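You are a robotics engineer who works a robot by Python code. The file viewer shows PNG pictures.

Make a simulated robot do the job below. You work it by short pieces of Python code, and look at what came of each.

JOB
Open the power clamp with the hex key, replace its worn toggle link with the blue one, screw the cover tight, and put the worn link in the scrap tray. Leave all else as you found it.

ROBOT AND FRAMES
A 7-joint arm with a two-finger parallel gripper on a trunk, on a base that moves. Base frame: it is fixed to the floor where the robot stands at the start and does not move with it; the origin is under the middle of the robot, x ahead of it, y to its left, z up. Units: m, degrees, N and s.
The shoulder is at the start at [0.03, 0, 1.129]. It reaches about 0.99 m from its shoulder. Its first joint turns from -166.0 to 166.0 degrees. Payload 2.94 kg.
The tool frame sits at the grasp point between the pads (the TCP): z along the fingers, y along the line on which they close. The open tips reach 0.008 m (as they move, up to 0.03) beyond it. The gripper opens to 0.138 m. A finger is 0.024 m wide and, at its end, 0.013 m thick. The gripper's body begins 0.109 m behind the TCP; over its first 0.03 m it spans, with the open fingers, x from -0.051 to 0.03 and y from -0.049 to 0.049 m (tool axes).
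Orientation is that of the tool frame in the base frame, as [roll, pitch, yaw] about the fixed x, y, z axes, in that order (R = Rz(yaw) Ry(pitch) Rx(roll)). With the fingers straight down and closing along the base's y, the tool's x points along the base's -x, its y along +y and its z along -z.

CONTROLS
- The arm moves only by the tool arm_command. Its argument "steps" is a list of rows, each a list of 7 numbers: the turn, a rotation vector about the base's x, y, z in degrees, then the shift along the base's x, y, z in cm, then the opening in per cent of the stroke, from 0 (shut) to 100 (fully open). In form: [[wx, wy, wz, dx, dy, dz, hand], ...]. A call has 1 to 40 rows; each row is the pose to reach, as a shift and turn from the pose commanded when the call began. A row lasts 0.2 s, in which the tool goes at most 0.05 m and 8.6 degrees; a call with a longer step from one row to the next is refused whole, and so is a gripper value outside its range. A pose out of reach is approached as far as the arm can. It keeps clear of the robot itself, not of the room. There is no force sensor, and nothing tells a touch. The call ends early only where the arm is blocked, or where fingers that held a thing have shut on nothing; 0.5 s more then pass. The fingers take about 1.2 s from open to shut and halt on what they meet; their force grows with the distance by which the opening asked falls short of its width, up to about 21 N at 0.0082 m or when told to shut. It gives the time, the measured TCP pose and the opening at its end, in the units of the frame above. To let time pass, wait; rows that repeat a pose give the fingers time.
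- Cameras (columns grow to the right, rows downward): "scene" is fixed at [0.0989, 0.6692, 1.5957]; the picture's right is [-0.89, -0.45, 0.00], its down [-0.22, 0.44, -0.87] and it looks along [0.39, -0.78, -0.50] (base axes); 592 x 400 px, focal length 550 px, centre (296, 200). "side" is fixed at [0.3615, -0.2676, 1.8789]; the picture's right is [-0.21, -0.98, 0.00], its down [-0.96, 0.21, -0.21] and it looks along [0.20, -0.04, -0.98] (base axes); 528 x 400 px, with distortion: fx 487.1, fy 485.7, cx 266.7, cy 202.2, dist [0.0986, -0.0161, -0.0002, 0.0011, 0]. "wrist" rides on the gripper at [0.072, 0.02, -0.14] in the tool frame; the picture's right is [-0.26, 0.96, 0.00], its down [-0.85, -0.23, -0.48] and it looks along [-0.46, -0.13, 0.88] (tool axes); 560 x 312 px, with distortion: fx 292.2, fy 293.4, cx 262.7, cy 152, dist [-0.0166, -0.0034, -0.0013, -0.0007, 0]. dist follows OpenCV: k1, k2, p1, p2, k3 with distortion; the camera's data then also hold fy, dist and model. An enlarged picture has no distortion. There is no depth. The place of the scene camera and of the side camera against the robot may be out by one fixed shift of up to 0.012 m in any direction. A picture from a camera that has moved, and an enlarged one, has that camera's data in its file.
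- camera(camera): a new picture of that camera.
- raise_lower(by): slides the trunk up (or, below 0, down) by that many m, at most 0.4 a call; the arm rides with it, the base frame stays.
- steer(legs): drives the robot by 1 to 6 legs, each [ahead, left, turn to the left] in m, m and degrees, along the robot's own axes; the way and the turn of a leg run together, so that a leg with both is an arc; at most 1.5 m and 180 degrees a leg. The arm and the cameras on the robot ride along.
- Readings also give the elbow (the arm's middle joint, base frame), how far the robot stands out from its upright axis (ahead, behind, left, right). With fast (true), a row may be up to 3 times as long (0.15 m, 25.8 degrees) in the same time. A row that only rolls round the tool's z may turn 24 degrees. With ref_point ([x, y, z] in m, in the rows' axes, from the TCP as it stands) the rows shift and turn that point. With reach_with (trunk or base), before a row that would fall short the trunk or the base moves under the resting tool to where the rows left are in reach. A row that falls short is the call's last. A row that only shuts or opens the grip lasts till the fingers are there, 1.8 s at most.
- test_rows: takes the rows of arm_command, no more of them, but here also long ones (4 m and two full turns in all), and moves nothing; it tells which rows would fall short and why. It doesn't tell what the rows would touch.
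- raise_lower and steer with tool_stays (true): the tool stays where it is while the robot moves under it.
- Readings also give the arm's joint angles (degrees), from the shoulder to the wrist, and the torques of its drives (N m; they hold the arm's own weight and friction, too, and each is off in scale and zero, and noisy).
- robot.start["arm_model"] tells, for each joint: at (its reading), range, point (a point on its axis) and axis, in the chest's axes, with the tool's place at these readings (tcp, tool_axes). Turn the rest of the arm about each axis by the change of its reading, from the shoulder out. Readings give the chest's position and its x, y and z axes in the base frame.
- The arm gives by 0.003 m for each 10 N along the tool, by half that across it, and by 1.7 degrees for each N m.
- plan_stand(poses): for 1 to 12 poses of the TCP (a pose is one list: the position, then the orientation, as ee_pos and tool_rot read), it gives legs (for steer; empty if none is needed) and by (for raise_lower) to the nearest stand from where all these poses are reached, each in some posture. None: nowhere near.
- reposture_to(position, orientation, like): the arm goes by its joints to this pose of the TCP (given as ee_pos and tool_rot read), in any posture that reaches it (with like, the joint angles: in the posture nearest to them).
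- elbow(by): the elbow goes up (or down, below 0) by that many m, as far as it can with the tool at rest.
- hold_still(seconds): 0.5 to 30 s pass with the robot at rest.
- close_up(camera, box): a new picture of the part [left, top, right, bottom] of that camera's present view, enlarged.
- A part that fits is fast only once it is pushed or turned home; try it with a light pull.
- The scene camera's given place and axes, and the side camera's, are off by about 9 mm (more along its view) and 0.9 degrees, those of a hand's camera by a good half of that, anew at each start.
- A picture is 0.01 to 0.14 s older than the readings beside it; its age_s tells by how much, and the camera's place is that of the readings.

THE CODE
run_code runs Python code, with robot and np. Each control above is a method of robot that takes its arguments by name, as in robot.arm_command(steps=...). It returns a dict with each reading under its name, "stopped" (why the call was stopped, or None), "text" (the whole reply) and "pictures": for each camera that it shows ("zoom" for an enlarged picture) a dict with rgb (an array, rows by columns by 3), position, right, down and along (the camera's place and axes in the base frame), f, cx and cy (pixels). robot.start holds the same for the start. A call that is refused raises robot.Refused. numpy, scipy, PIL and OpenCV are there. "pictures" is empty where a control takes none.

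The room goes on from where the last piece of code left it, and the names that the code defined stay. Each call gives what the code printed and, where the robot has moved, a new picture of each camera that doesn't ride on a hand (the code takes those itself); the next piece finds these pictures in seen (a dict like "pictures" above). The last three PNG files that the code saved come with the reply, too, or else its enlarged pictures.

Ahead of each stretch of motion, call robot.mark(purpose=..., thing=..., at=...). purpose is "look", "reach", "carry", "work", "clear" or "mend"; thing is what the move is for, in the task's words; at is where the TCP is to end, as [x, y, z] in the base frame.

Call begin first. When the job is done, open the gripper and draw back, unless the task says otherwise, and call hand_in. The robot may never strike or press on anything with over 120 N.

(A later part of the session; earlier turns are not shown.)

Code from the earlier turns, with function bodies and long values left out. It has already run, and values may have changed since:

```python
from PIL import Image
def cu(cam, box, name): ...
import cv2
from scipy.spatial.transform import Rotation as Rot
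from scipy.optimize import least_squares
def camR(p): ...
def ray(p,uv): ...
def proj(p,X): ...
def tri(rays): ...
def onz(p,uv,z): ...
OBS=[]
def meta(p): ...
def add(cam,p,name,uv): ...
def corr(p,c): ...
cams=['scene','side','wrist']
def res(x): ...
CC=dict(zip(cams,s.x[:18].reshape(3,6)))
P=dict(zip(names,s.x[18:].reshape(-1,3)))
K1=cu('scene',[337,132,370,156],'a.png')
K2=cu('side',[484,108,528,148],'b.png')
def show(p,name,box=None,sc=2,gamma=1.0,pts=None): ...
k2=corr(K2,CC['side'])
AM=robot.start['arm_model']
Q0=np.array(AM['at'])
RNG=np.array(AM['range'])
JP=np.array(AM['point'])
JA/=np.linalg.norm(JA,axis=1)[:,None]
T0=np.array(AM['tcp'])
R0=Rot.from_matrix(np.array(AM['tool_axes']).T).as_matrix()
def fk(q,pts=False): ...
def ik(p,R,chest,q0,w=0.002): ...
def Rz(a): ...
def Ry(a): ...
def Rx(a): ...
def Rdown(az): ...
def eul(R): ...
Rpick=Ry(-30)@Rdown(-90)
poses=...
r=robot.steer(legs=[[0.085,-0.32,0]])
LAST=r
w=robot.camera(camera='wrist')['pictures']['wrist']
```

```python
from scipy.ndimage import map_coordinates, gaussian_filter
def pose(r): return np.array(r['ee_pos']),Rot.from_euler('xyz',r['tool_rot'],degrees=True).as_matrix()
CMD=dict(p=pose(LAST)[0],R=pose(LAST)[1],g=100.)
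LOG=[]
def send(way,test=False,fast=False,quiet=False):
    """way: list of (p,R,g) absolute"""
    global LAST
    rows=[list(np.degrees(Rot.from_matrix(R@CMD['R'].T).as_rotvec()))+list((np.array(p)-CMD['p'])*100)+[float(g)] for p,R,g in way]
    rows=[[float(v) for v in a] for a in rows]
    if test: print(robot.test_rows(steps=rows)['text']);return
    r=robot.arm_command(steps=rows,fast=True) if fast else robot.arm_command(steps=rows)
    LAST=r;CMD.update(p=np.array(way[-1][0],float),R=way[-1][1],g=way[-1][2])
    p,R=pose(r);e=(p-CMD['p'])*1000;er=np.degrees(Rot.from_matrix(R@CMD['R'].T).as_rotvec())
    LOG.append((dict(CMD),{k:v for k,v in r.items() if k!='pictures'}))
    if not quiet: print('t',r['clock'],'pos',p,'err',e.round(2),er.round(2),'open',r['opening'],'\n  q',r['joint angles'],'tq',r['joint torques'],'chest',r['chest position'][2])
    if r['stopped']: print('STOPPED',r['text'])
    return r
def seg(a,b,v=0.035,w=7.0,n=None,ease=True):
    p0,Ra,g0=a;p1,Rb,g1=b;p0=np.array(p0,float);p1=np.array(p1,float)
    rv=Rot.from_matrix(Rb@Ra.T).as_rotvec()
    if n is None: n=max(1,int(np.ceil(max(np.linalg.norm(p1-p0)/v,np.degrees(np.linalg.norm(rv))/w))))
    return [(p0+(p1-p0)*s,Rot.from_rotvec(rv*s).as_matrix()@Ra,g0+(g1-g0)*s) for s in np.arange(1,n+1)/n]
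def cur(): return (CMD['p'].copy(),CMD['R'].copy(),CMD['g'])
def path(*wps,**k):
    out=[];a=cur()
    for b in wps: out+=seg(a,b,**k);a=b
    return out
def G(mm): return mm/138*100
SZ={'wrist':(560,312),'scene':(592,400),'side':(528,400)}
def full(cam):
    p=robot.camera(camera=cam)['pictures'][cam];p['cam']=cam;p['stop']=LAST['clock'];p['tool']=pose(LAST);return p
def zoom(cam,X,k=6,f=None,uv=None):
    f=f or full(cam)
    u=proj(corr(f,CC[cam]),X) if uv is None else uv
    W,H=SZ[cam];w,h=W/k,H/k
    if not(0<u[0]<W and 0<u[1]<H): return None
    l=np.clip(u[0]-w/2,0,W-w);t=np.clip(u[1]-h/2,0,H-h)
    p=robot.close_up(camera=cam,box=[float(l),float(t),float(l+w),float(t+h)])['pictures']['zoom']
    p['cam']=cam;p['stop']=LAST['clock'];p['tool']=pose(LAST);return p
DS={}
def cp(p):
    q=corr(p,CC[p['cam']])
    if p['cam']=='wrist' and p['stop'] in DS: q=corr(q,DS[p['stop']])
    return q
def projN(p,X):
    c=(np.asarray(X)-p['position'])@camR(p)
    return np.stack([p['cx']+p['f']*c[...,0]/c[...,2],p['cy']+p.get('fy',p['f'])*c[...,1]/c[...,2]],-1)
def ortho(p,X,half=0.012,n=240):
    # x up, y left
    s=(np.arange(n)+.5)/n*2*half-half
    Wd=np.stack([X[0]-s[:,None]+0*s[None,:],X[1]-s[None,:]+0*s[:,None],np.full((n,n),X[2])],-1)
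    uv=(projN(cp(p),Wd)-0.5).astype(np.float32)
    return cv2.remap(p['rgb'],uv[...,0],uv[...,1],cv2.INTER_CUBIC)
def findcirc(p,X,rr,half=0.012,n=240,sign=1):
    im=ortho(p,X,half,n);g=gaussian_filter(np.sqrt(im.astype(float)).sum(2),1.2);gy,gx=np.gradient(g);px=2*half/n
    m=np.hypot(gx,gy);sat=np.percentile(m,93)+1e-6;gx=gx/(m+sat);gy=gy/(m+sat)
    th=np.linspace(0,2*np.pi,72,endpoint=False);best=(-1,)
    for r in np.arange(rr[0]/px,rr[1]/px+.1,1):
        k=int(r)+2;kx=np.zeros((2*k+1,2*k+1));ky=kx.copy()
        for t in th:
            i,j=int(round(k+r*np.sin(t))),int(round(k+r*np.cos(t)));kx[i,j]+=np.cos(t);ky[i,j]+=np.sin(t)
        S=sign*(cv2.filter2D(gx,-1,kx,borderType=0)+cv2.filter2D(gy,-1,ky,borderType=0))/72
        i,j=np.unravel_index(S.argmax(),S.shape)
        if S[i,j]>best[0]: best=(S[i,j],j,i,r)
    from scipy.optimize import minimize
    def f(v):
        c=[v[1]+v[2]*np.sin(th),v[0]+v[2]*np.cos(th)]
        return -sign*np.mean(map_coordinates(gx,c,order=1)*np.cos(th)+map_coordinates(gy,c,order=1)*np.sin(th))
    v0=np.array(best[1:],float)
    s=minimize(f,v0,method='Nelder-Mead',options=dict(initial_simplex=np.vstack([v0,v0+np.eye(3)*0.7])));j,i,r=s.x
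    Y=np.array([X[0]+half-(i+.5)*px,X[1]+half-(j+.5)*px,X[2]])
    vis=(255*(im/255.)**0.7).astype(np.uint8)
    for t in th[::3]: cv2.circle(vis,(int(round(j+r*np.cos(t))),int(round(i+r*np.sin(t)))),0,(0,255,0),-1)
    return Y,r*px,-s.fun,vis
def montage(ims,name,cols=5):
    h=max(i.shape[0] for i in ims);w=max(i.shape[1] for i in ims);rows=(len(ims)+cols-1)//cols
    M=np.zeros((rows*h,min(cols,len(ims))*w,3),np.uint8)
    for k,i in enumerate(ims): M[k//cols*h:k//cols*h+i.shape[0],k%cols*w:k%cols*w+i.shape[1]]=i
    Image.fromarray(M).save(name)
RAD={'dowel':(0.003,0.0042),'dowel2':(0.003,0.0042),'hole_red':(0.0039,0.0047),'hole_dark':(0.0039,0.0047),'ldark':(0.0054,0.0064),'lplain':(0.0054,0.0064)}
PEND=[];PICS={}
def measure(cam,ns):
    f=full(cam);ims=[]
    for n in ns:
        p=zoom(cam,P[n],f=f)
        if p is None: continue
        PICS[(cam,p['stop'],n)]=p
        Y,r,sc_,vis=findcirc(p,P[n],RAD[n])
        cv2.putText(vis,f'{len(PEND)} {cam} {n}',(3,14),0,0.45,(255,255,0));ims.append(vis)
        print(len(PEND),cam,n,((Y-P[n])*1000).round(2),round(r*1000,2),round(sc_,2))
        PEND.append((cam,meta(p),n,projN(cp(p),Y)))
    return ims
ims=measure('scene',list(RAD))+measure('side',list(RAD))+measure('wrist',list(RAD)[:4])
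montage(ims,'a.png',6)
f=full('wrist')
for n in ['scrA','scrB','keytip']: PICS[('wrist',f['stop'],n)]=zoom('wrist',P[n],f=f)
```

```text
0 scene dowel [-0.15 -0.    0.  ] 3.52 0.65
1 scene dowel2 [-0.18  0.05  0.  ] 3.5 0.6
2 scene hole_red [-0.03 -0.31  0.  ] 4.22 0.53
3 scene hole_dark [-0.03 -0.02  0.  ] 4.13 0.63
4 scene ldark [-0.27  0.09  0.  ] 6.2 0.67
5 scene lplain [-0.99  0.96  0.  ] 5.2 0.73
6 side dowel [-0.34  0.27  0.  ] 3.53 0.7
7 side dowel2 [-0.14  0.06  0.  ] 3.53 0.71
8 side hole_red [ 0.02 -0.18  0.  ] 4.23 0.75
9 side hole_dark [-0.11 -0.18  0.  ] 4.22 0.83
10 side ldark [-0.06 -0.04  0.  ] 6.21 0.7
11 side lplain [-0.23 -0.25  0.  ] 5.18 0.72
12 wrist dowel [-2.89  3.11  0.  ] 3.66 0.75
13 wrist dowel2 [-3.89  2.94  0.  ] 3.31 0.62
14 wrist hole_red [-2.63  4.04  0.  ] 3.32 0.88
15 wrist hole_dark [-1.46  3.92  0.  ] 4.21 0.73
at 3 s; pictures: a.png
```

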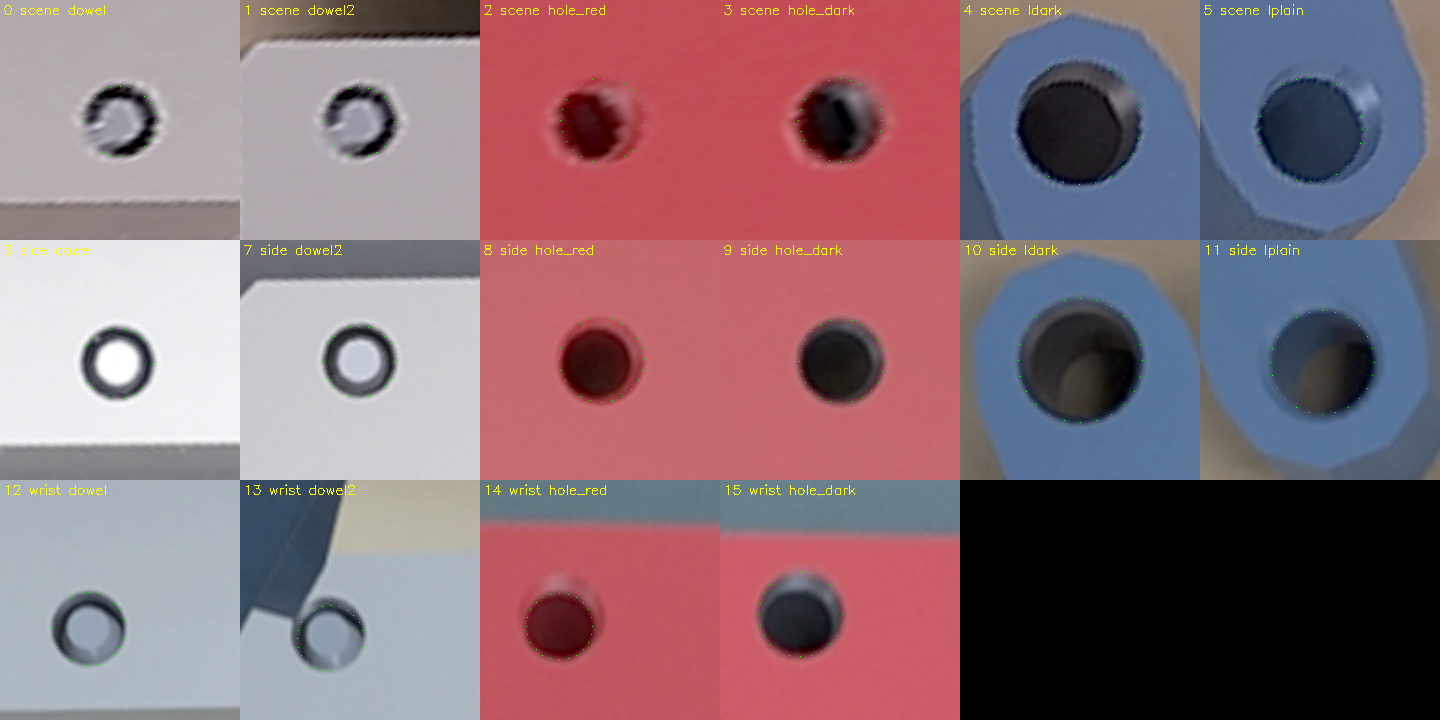

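```python
GOOD=[0,1,3,4,6,7,8,9,10,12,15]
pre=np.array([0.570,-0.818,0.955])
way=path((pre,Rpick,G(16)))
print(len(way));send(way,test=True)
robot.mark(purpose='reach',thing='hex key',at=[0.607,-0.818,0.888])
send(way[:8])
f=full('wrist');show(f,'b.png')
montage(measure('wrist',list(RAD)[:4]),'a.png')
for n in ['scrA','scrB','keytip']: PICS[('wrist',f['stop'],n)]=zoom('wrist',P[n],f=f)
```

```text
14
every row is in reach
t 5.8 pos [ 0.4237 -0.7347  1.0235] err [ 0.31  1.23 -0.84] [ 0.03 -0.16 -0.18] open 0.0676 
  q [-70.4, -35.5, -111.1, 107.6, -35.7, 46.4, -77.7] tq [-0.25, 10.23, 5.16, -3.97, -0.19, -0.45, 0.06] chest 1.1295
16 wrist dowel [-0.17  6.73  0.  ] 3.73 0.8
17 wrist dowel2 [ 5.93 -5.46  0.  ] 3.4 0.22
18 wrist hole_red [3.31 5.1  0.  ] 3.48 0.92
19 wrist hole_dark [-3.24  8.18  0.  ] 3.82 0.23
at 6 s; pictures: scene, side, b.png, a.png
```

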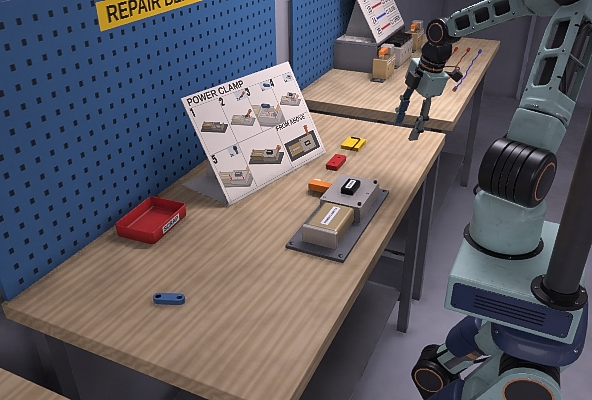

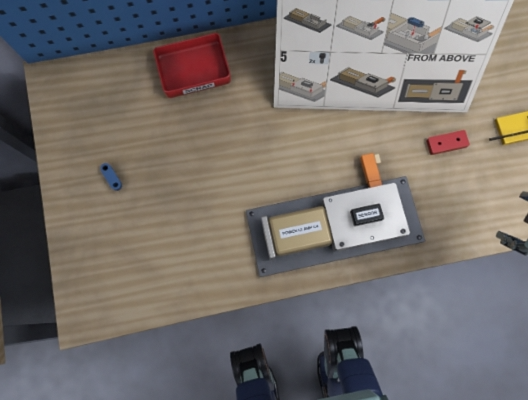

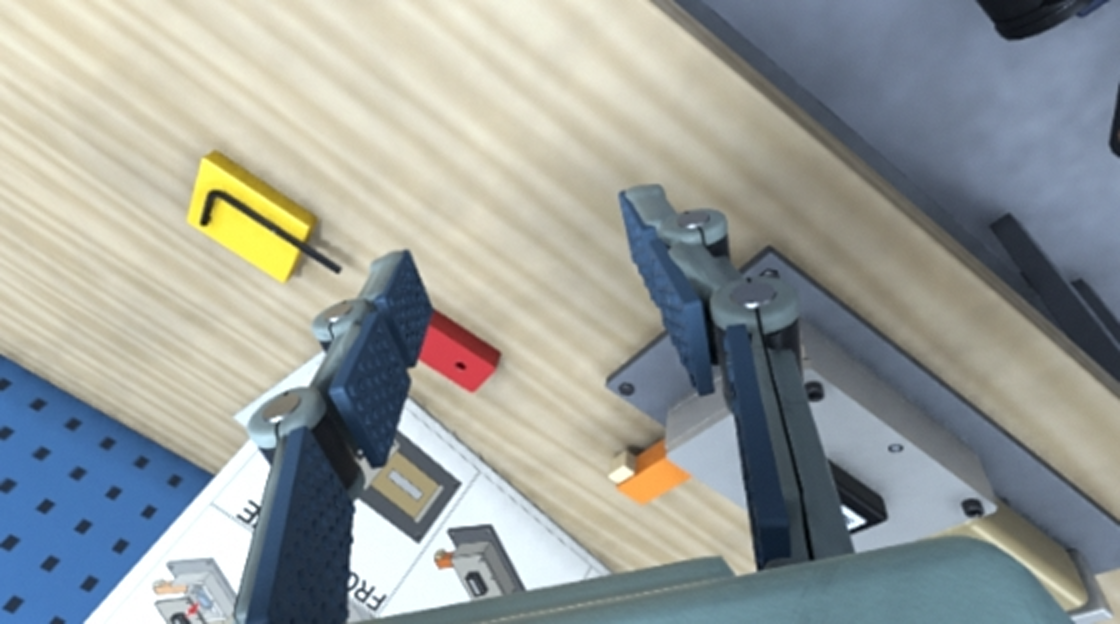

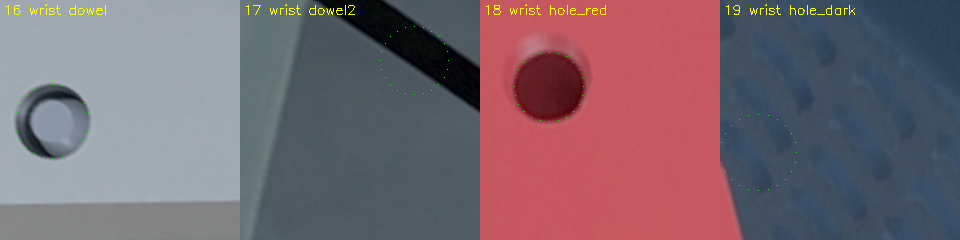

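```python
GOOD+=[16]
P['keyshort']=np.array([0.6538,-0.9016,0.866])
f=full('wrist');T1=f['stop'];PICS[('wrist',T1,'full')]=f
for n in ['keymark','keyshort']: PICS[('wrist',T1,n)]=zoom('wrist',P[n],f=f)
send(way[8:])
f=full('wrist');T2=f['stop'];show(f,'b.png');PICS[('wrist',T2,'full')]=f
ims=measure('wrist',list(RAD)[:4])
for n in ['scrA','scrB','keytip','keymark','keyshort']: PICS[('wrist',T2,n)]=zoom('wrist',P[n],f=f)
montage(ims,'a.png')
```

```text
t 7.7 pos [ 0.5696 -0.8152  0.9564] err [-0.4  2.8  1.4] [0.3 0.1 0. ] open 0.0165 
  q [-87.3, -66.8, -110.4, 78.7, -47.9, 49.2, -118.9] tq [0.16, 16.76, 9.14, -2.1, 0.16, -0.65, 0.01] chest 1.1285
20 wrist hole_red [0.07 9.71 0.  ] 3.48 0.65
21 wrist hole_dark [0.84 9.77 0.  ] 4.36 0.56
at 8 s; pictures: scene, side, b.png, a.png
```

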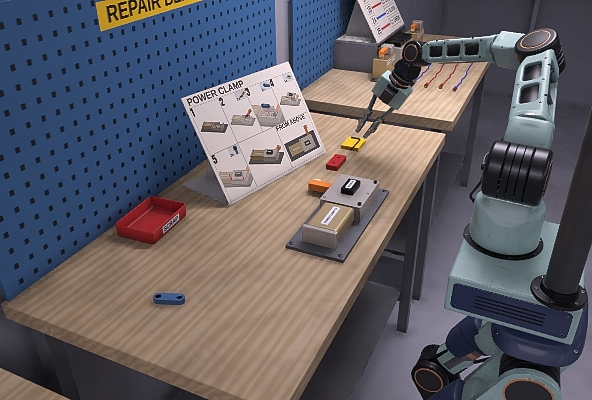

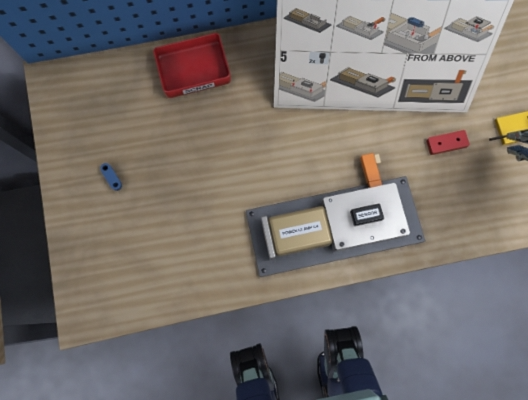

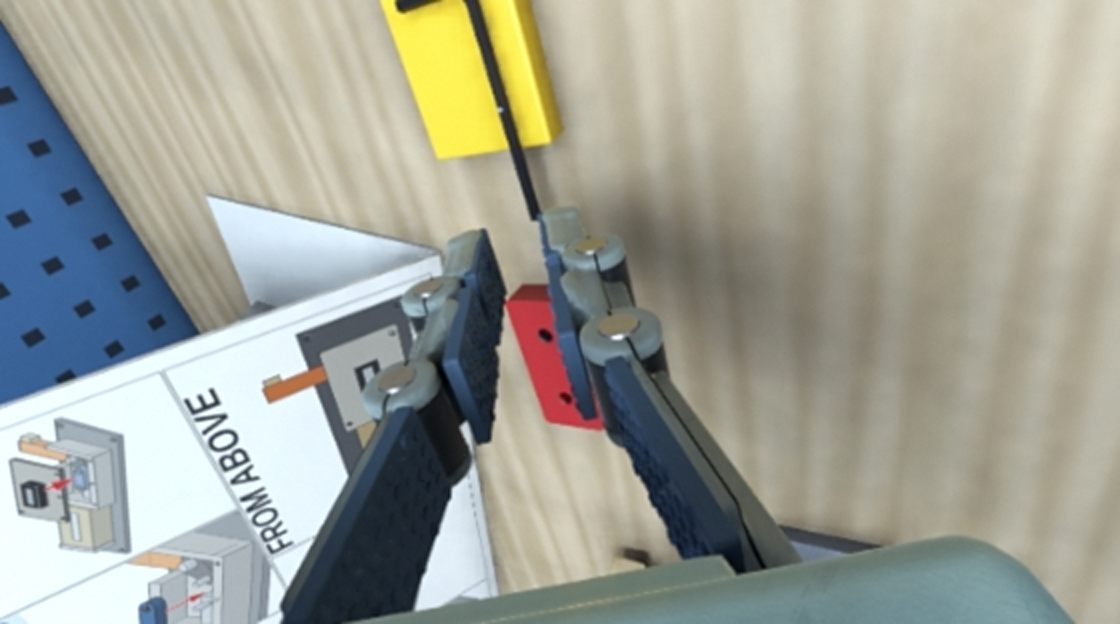

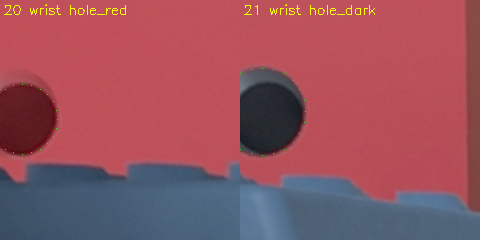

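```python
GOOD+=[21]
def tile(p,X,label,half=0.012,n=360,gam=0.6):
    im=ortho(p,X,half,n);im=(255*(im/255.)**gam).astype(np.uint8);cv2.putText(im,label,(3,14),0,0.5,(0,255,0));return im
def tile2obs(p,X,ij,half=0.012,n=360):
    px=2*half/n;Y=np.array([X[0]+half-((ij[1]%n)+.5)*px,X[1]+half-((ij[0]%n)+.5)*px,X[2]]);return Y,projN(cp(p),Y)
TL=[(PICS[('wrist',T1,'keymark')],P['keymark']+[0,0.01,0]),(PICS[('wrist',T2,'keymark')],P['keymark']+[0,0.01,0]),(PICS[('wrist',3.3,'keytip')],P['keymark']+[0,0.005,0])]
for p,c in [(K1,'scene'),(K2,'side')]: p['cam']=c;p['stop']=0;TL.append((p,P['keymark'].copy()))
montage([tile(p,X,str(i)) for i,(p,X) in enumerate(TL)],'a.png',3)
p,R=pose(LAST);tip=p+R@[0,0,0.015]
Fw=zoom('wrist',tip,k=3.5);Fs=zoom('scene',tip-R[:,2]*0.02);Fd=zoom('side',tip+[0,0.01,0])
show(Fw,'b.png',sc=2.5,gamma=0.7);show(Fs,'c.png',sc=2,gamma=0.7)
print(meta(Fw))
```

```text
{'position': array([ 0.4834, -0.8901,  1.0677]), 'right': array([-0.8362,  0.2655, -0.4799]), 'down': array([-0.0361,  0.8464,  0.5312]), 'along': array([ 0.5472,  0.4615, -0.6983]), 'f': 1021.0, 'cx': 280.1, 'cy': 202.8, 'age_s': 0.037, 'cam': 'wrist', 'stop': 7.7, 'tool': (array([ 0.5696, -0.8152,  0.9564]), array([[ 0.    , -0.8669,  0.4985],
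       [-1.    ,  0.0026,  0.0045],
       [-0.0052, -0.4985, -0.8669]]))}
at 8 s; pictures: a.png, b.png, c.png
```

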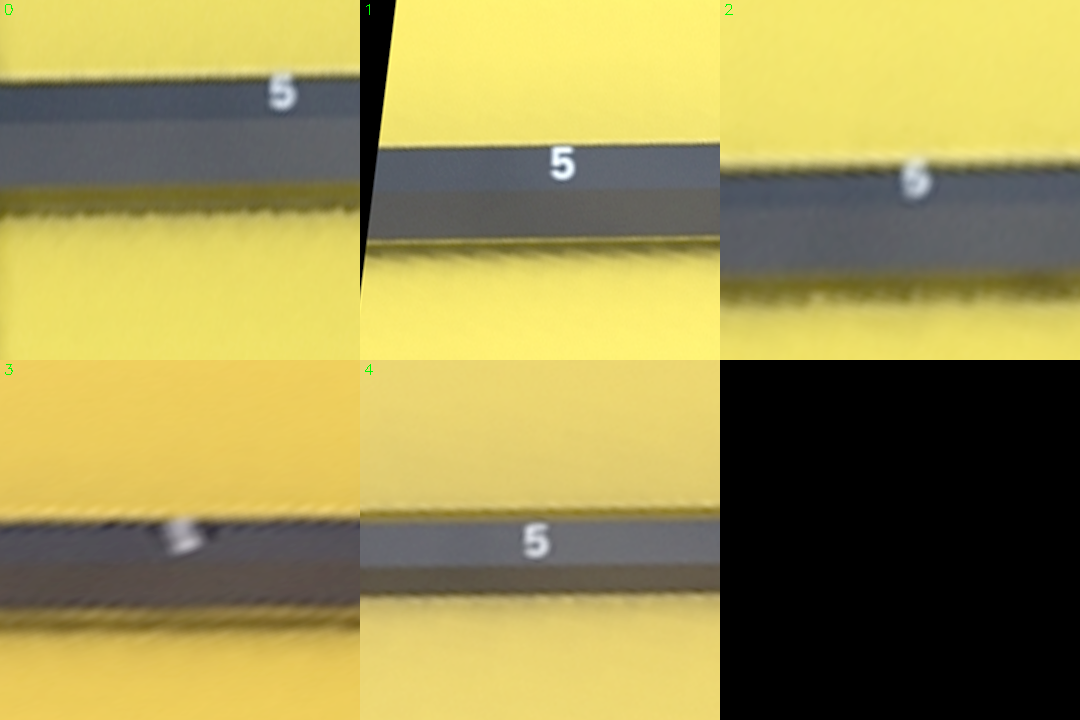

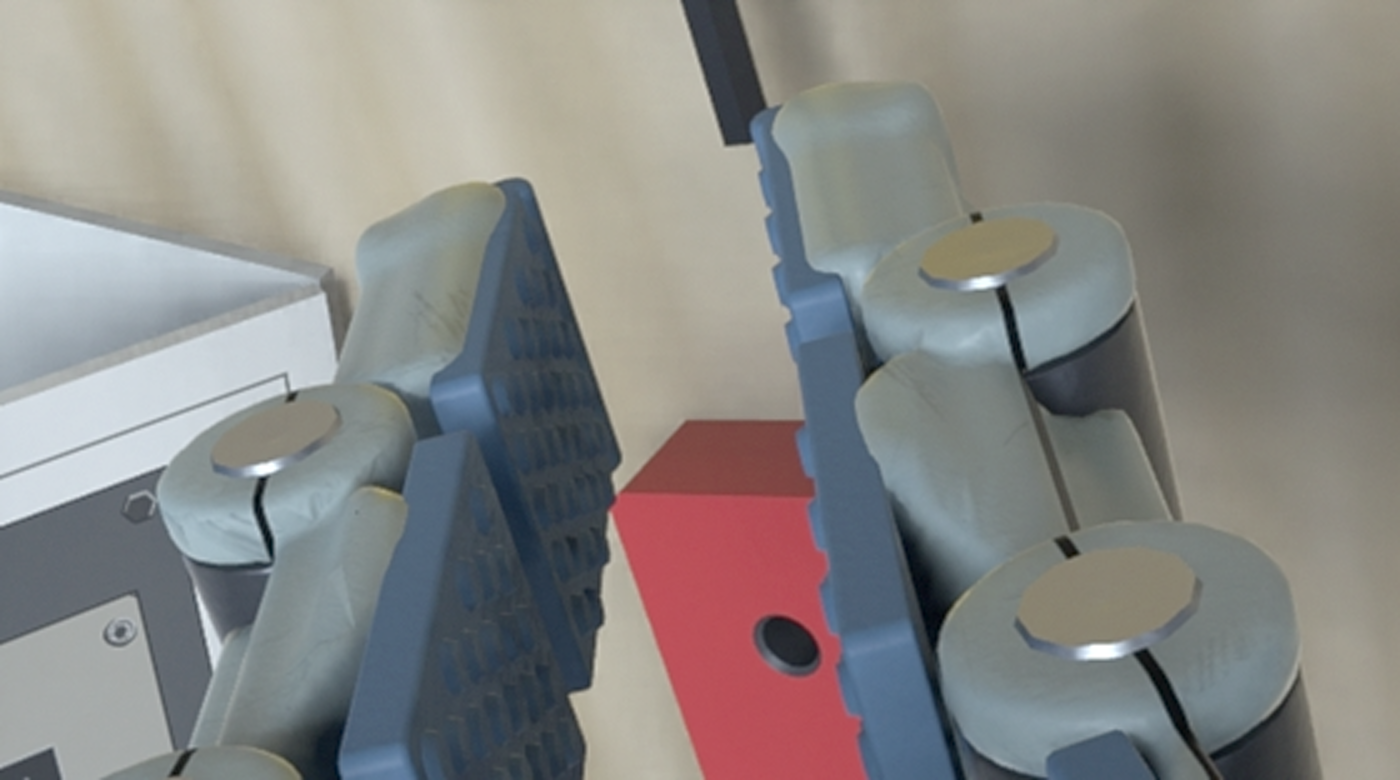

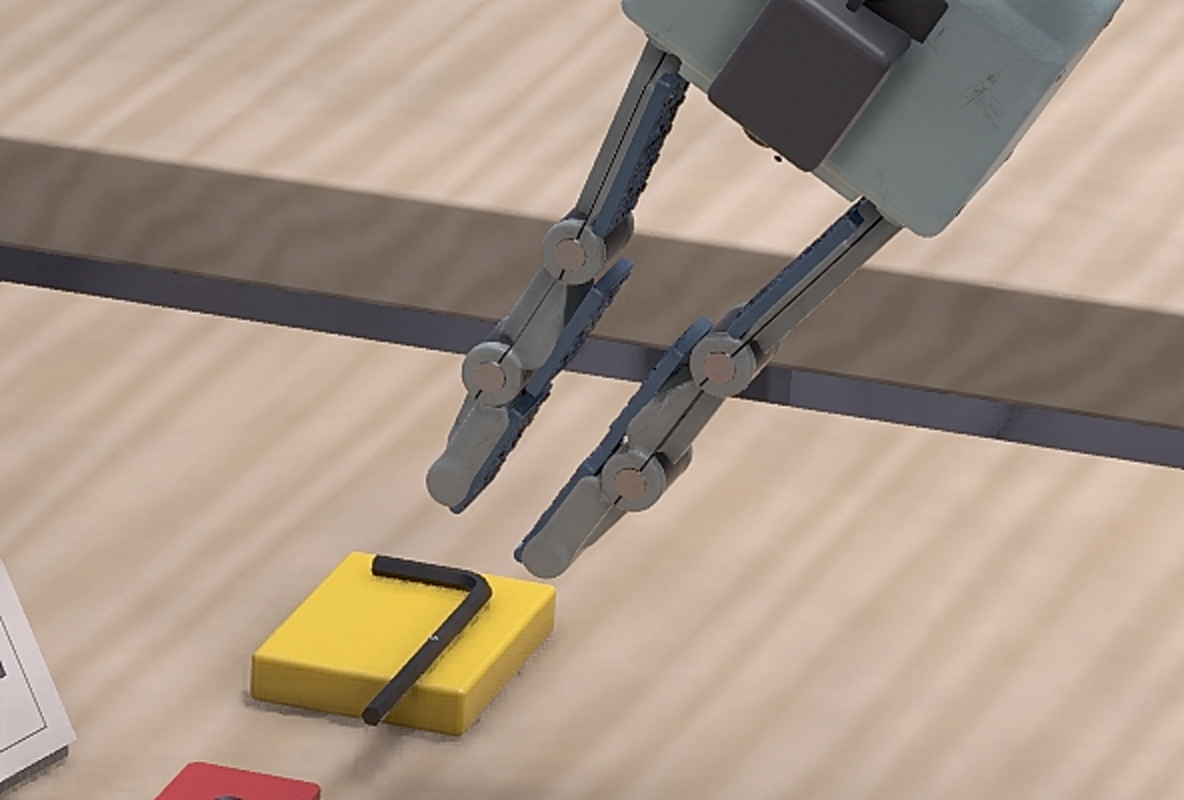

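```python
MAN=[]
for (p,X),ij in zip(TL,[(282,92),(562,164),(916,179),(182,536),(536,541)]):
    MAN.append((p['cam'],meta(p),'keymark',tile2obs(p,X,ij)[1]))
for cam,p,n,uv in OBS:
    if n in('keymark','ldark','dowel2','hole_dark') or (n=='dowel' and cam!='wrist'): continue
    p=dict(p);p['cam']=cam;p['stop']=0.0;MAN.append((cam,p,n,uv+0.5))
# hand features: (pic, kind, sx, sy, uv)
HF=[(meta(Fw),0,1,-1,np.array([276,433])/2.5),(meta(Fw),0,1,1,np.array([988,248])/2.5),(meta(Fw),1,1,1,np.array([1108,598])/2.5),
    (meta(Fs),0,-1,-1,np.array([489,377])/2),(meta(Fs),1,-1,-1,np.array([570,254])/2),(meta(Fs),0,-1,1,np.array([630,484])/2),(meta(Fs),1,-1,1,np.array([719,368])/2),
    (meta(Fw),2,1,-1,np.array([528,178])/2.5),(meta(Fw),2,-1,-1,np.array([623,464])/2.5),(meta(Fw),2,1,1,np.array([750,116])/2.5),
    (meta(Fs),2,-1,-1,np.array([460,516])/2),(meta(Fs),2,-1,1,np.array([512,557])/2)]
HK=np.array([[0.013,0.021,-0.005],[0.013,0.023,-0.04],[0.012,0.008,0.03]])
def BA(verbose=True):
    global CC,HK
    obs=[PEND[i] for i in GOOD]+MAN
    ns=sorted({o[2] for o in obs});st=sorted({o[1]['stop'] for o in obs if o[0]=='wrist'}|{h[0]['stop'] for h in HF})
    def unpack(x):
        return x[:18].reshape(3,6),x[18:27].reshape(3,3),dict(zip(st,x[27:27+6*len(st)].reshape(-1,6))),dict(zip(ns,x[27+6*len(st):].reshape(-1,3)))
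    def res(x):
        C,H,D,X=unpack(x);r=[]
        for cam,p,n,uv in obs:
            q=corr(p,C[cams.index(cam)])
            if cam=='wrist': q=moved(q,D[p['stop']])
            r+=list((projN(q,X[n])-uv)/0.8)
        for p,k,sx,sy,uv in HF:
            q=corr(p,C[cams.index(p['cam'])]);tp,tR=p['tool']
            if p['cam']!='wrist': d=D[p['stop']];tp=tp+d[:3];tR=Rot.from_rotvec(d[3:]).as_matrix()@tR
            r+=list((projN(q,tp+tR@(H[k]*[sx,sy,1]))-uv)/(1.5 if k==2 else 0.8))
        for i,s in enumerate([1,1,0.5]): r+=list(C[i,:3]/(0.008*s))+list(C[i,3:]/(np.radians(0.7)*s))
        for t in st: r+=list(D[t][:3]/(0.002 if t==0 else 0.0007))+list(D[t][3:]/np.radians(0.15))
        for a,b in [('scrA','scrB'),('dowel','dowel2'),('hole_red','hole_dark'),('ldark','lplain')]: r.append((X[a][2]-X[b][2])/0.0001)
        return np.array(r)
    x0=np.r_[np.concatenate([CC[c] for c in cams]),HK.ravel(),np.concatenate([DS.get(t,np.zeros(6)) for t in st]),np.concatenate([P[n] for n in ns])]
    s=least_squares(res,x0,x_scale=0.001,loss='soft_l1',f_scale=2)
    C,HK,D,X=unpack(s.x);CC=dict(zip(cams,C));DS.update(D);P.update(X)
    print('cost',s.cost,'n',len(s.fun),'max',np.abs(s.fun).max(),np.abs(s.fun).argmax())
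    if verbose:
        sg=np.sqrt(np.diag(np.linalg.inv(s.jac.T@s.jac)));c_,h_,d_,x_=unpack(sg)
        print(C,'\n',c_[2],'\n',HK)
        for t in st: print(t,(D[t][:3]*1000).round(2),np.degrees(D[t][3:]).round(2))
        for n in ns: print(n,P[n],(x_[n]*1000).round(1))
def moved(q,d):
    q=dict(q);c=q['tool'][0] if 'tool' in q else np.array(robot.start['ee_pos']);Rd=Rot.from_rotvec(d[3:]).as_matrix()
    q['position']=c+d[:3]+Rd@(q['position']-c)
    for k in('right','down','along'): q[k]=Rd@q[k]
    return q
def cp(p):
    q=corr(p,CC[p['cam']])
    if p['cam']=='wrist' and p['stop'] in DS: q=moved(q,DS[p['stop']])
    return q
BA()
TL=[(PICS[('wrist',t,n)],P[n].copy(),n) for t,n in [(3.3,'scrA'),(3.3,'scrB'),(T1,'scrA'),(T1,'scrB')]]
for c in ['scene','side']:
    for n in ['scrA','scrB']: TL.append((zoom(c,P[n]),P[n].copy(),n))
montage([tile(p,X,str(i)+n,half=0.008,gam=0.5) for i,(p,X,n) in enumerate(TL)],'a.png',4)
```

```text
cost 11.039663309479916 n 138 max 1.682989524069819 109
[[ 0.0114  0.0045 -0.0008 -0.003   0.0089  0.0164]
 [ 0.0047 -0.0027  0.0022  0.0045 -0.0057 -0.0059]
 [ 0.0013  0.0008 -0.0022 -0.0043  0.0045  0.0103]] 
 [0.0004 0.0016 0.0022 0.0031 0.0023 0.0024] 
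 [[ 0.0137  0.022  -0.0046]
 [ 0.0135  0.023  -0.0445]
 [ 0.0122  0.0084  0.0321]]
0.0 [-0.29  0.49  0.8 ] [-0.09 -0.02  0.01]
3.3 [ 0.2  -0.05  0.31] [-0.   -0.1  -0.07]
5.8 [-0.16  0.06 -0.59] [ 0.03  0.1  -0.03]
7.7 [ 0.06 -0.02  0.19] [-0.02  0.    0.03]
bolt [ 0.4414 -0.6063  0.8687] [1.  0.9 2.8]
dowel [ 0.4555 -0.5018  0.9095] [1.  0.9 2.7]
dowel2 [ 0.547  -0.4389  0.9095] [1.2 1.2 2.7]
hole_dark [ 0.6286 -0.7404  0.8724] [1.5 0.7 2.8]
hole_red [ 0.6281 -0.7004  0.8724] [1.4 0.8 2.8]
keymark [ 0.6144 -0.8503  0.8757] [1.6 0.8 2.9]
keytip [ 0.6142 -0.803   0.8723] [1.5 0.9 2.9]
ldark [0.7221 0.0087 0.869 ] [2.4 2.9 3.1]
lplain [ 0.681  -0.0071  0.869 ] [2.2 2.8 3.1]
scrA [ 0.4552 -0.4398  0.915 ] [1.1 1.  2.7]
scrB [ 0.4561 -0.564   0.915 ] [1.  0.9 2.7]
at 8 s; pictures: a.png
```

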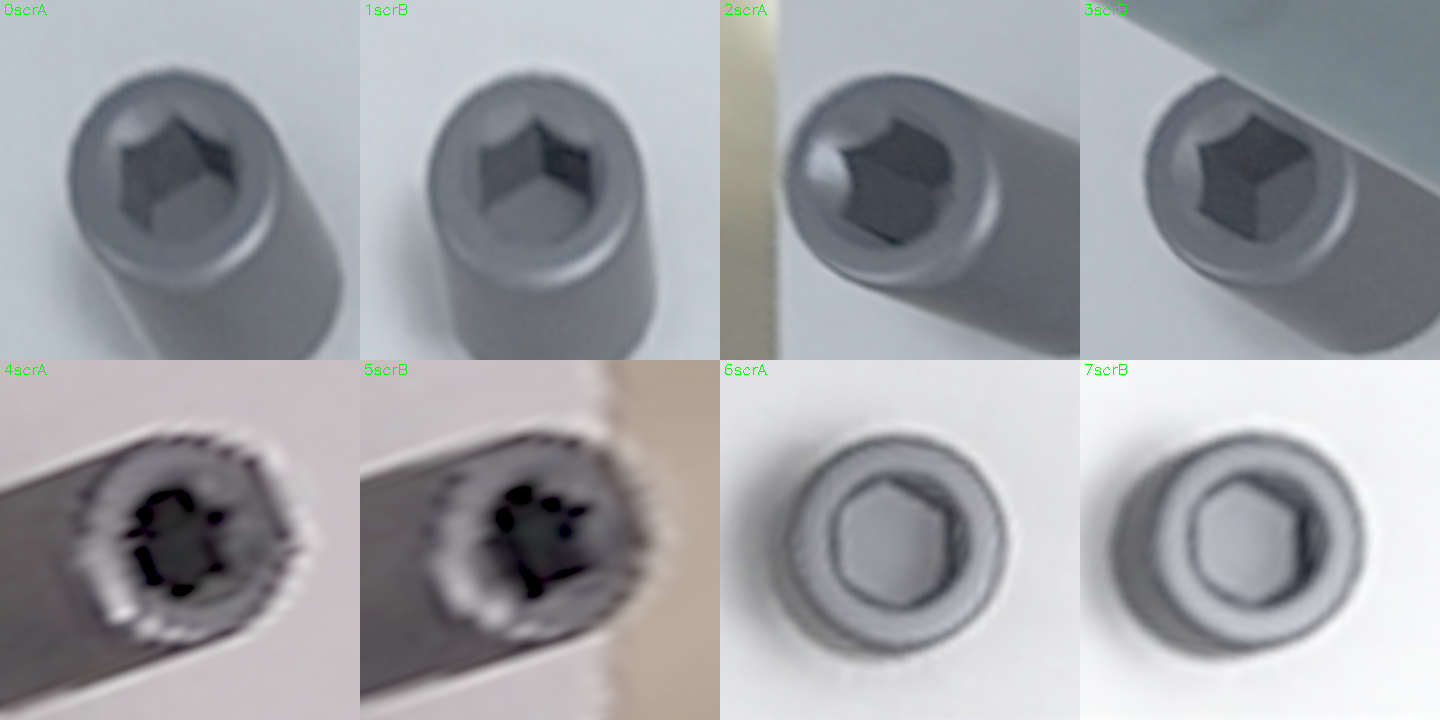

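```python
for (p,X,n),ij in zip(TL,[(175,176),(536,179),(893,179),(1252,178),(187,540),(543,538),(900,540),(1259,539)]):
    MAN.append((p['cam'],meta(p),n,tile2obs(p,X,ij,half=0.008)[1]))
BA()
k1=cp(K1);top=onz(k1,(375,266),P['keymark'][2]-0.0052);o,d=ray(k1,(369,326));t=np.linalg.norm((top-o)[:2])/np.linalg.norm(d[:2]);print('block corner',top,o+d*t)
Rpick=Rz(0.6)@Ry(-30)@Rdown(-90)
KEY0=np.array([P['keymark'][0]-0.0004,P['keytip'][1]-0.0125,P['keymark'][2]-0.0028])
ZT=HK[2,2]
ppick=KEY0-Rpick[:,2]*(ZT-0.0045);print(KEY0,ppick)
OFF=np.array([-0.0002,0.002,0.0005]);ROFF=Rot.from_rotvec(np.radians([0.2,0,-0.1])).as_matrix()
send(path((ppick-Rpick[:,2]*0.014-OFF,ROFF.T@Rpick,G(13)),v=0.02))
p,R=pose(LAST);tip=p+R@[0,0,0.03]
Fw=zoom('wrist',tip,k=4);Fs=zoom('scene',tip,k=10)
kp=[KEY0,KEY0+[0,0.0125,0],P['keymark']]+[p+R@[sx*0.012,sy*LAST['opening']/2,ZT] for sx in(1,-1) for sy in (1,-1)]
show(Fw,'a.png',sc=2,gamma=0.7,pts=projN(cp(Fw),kp)-.5);show(Fs,'b.png',sc=2,gamma=0.7,pts=projN(cp(Fs),kp)-.5)
```

```text
cost 11.346250442676737 n 154 max 1.668138105130177 125
[[ 0.0112  0.0047 -0.0009 -0.0029  0.009   0.0163]
 [ 0.0045 -0.0022  0.0023  0.005  -0.0055 -0.0058]
 [ 0.0013  0.0008 -0.0022 -0.0044  0.0045  0.0102]] 
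 [0.0003 0.0014 0.002  0.0027 0.0019 0.0022] 
 [[ 0.0137  0.022  -0.0046]
 [ 0.0135  0.023  -0.0446]
 [ 0.0122  0.0084  0.0321]]
0.0 [-0.29  0.52  0.79] [-0.08 -0.02  0.01]
3.3 [ 0.22 -0.01  0.32] [-0.01 -0.09 -0.06]
5.8 [-0.18  0.   -0.63] [ 0.04  0.09 -0.02]
7.7 [ 0.06 -0.    0.21] [-0.01  0.01  0.04]
bolt [ 0.4414 -0.6062  0.8688] [0.9 0.7 2.7]
dowel [ 0.4555 -0.5018  0.9095] [1.  0.8 2.6]
dowel2 [ 0.547  -0.4388  0.9095] [1.2 1.1 2.6]
hole_dark [ 0.6286 -0.7404  0.8724] [1.4 0.7 2.7]
hole_red [ 0.6281 -0.7004  0.8724] [1.3 0.7 2.7]
keymark [ 0.6144 -0.8503  0.8757] [1.5 0.8 2.7]
keytip [ 0.6142 -0.803   0.8724] [1.4 0.9 2.7]
ldark [0.7222 0.0087 0.8689] [2.2 2.7 3.1]
lplain [ 0.681  -0.007   0.8689] [2.1 2.6 3.1]
scrA [ 0.4551 -0.4397  0.9151] [1.  0.9 2.6]
scrB [ 0.4561 -0.5639  0.9151] [0.9 0.6 2.6]
block corner [ 0.5991 -0.8321  0.8705] [ 0.5996 -0.8319  0.8576]
[ 0.614  -0.8155  0.8729] [ 0.6002 -0.8156  0.8968]
t 8.7 pos [ 0.5932 -0.8158  0.9088] err [-0.23  1.89  0.36] [ 0.  -0.3 -0.1] open 0.013 
  q [-91.3, -71.4, -113.3, 76.1, -50.8, 45.7, -118.8] tq [-0.18, 17.44, 8.23, -1.68, 0.02, -0.82, 0.08] chest 1.1286
at 9 s; pictures: scene, side, a.png, b.png
```

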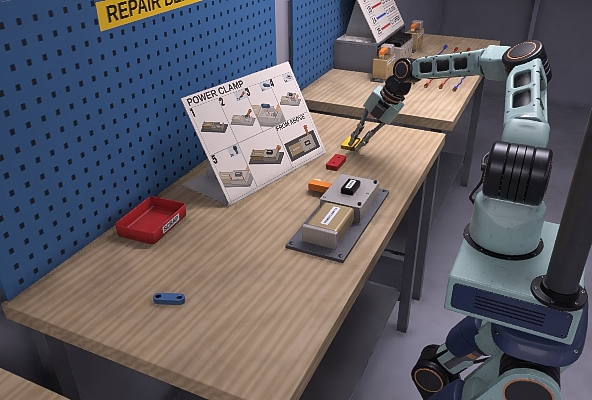

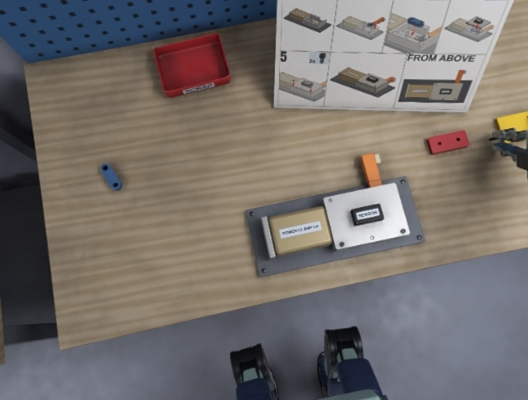

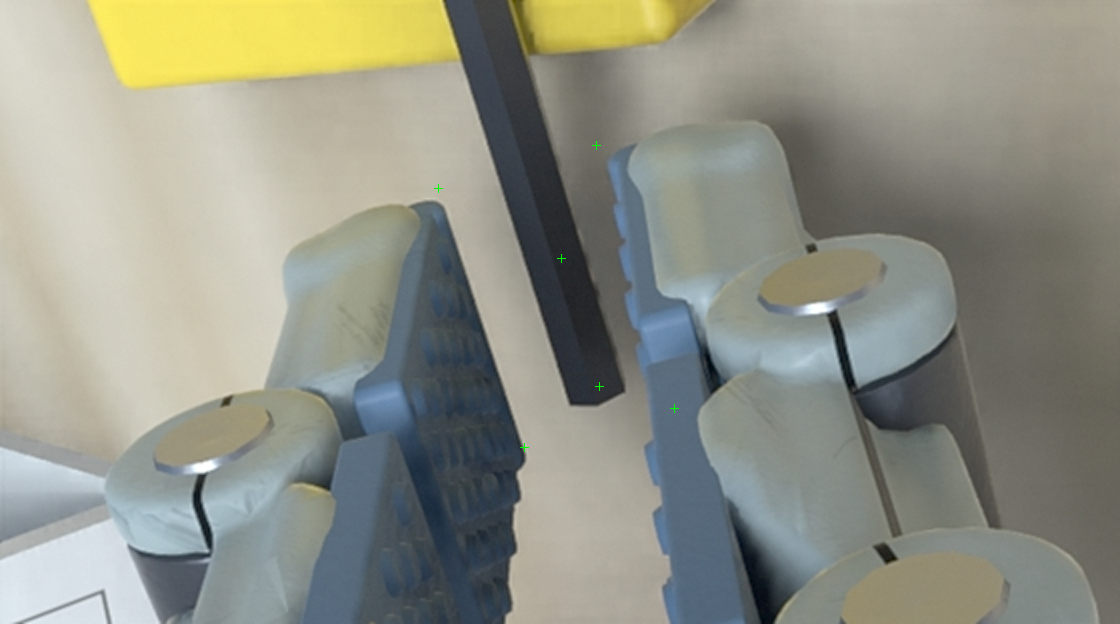

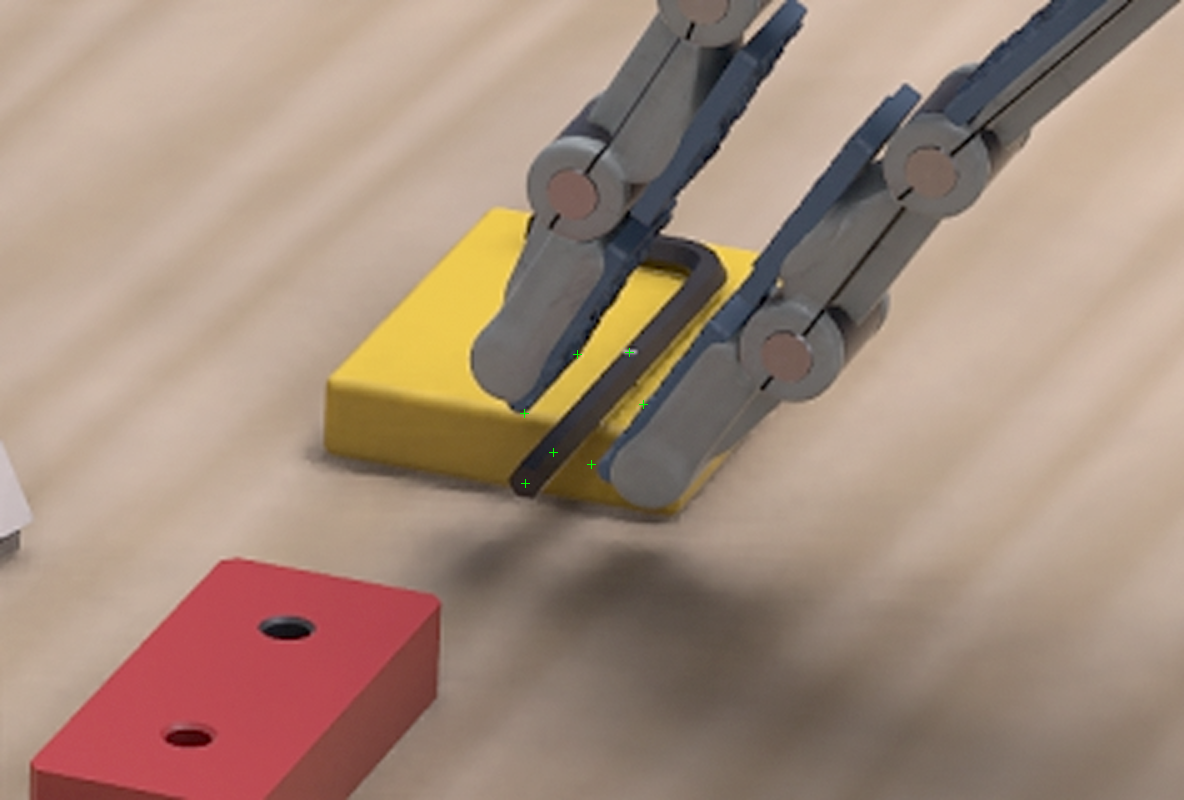

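```python
pc=CMD['p']+Rpick[:,2]*0.014-Rpick[:,1]*0.0003
way=path((pc,CMD['R'],G(13)),v=0.008);way+=[(pc,CMD['R'],0)]
send(way)
PICKCMD=cur();PICKPOSE=pose(LAST)
p,R=pose(LAST);tip=p+R@[0,0,0.03]
f=full('wrist');Fw=zoom('wrist',tip,k=2,uv=(240,70));Fs=zoom('scene',tip,k=10)
Fk=zoom('wrist',tip,k=6,uv=(200,10));PICS['keyheld0']=(Fw,Fs,Fk)
show(Fw,'a.png',sc=2,gamma=0.7);show(Fs,'b.png',sc=2,gamma=0.7);show(Fk,'c.png',sc=1.5,gamma=0.7)
```

```text
t 10.0 pos [ 0.5977 -0.8167  0.8939] err [-2.99  0.92 -2.57] [-0.2  0.1 -0.2] open 0.0055 
  q [-92.8, -71.9, -115.3, 75.1, -50.2, 44.5, -119.3] tq [0.39, 16.79, 8.58, -1.72, 0.09, -0.78, -0.03] chest 1.1282
at 10 s; pictures: scene, side, a.png, b.png, c.png
```

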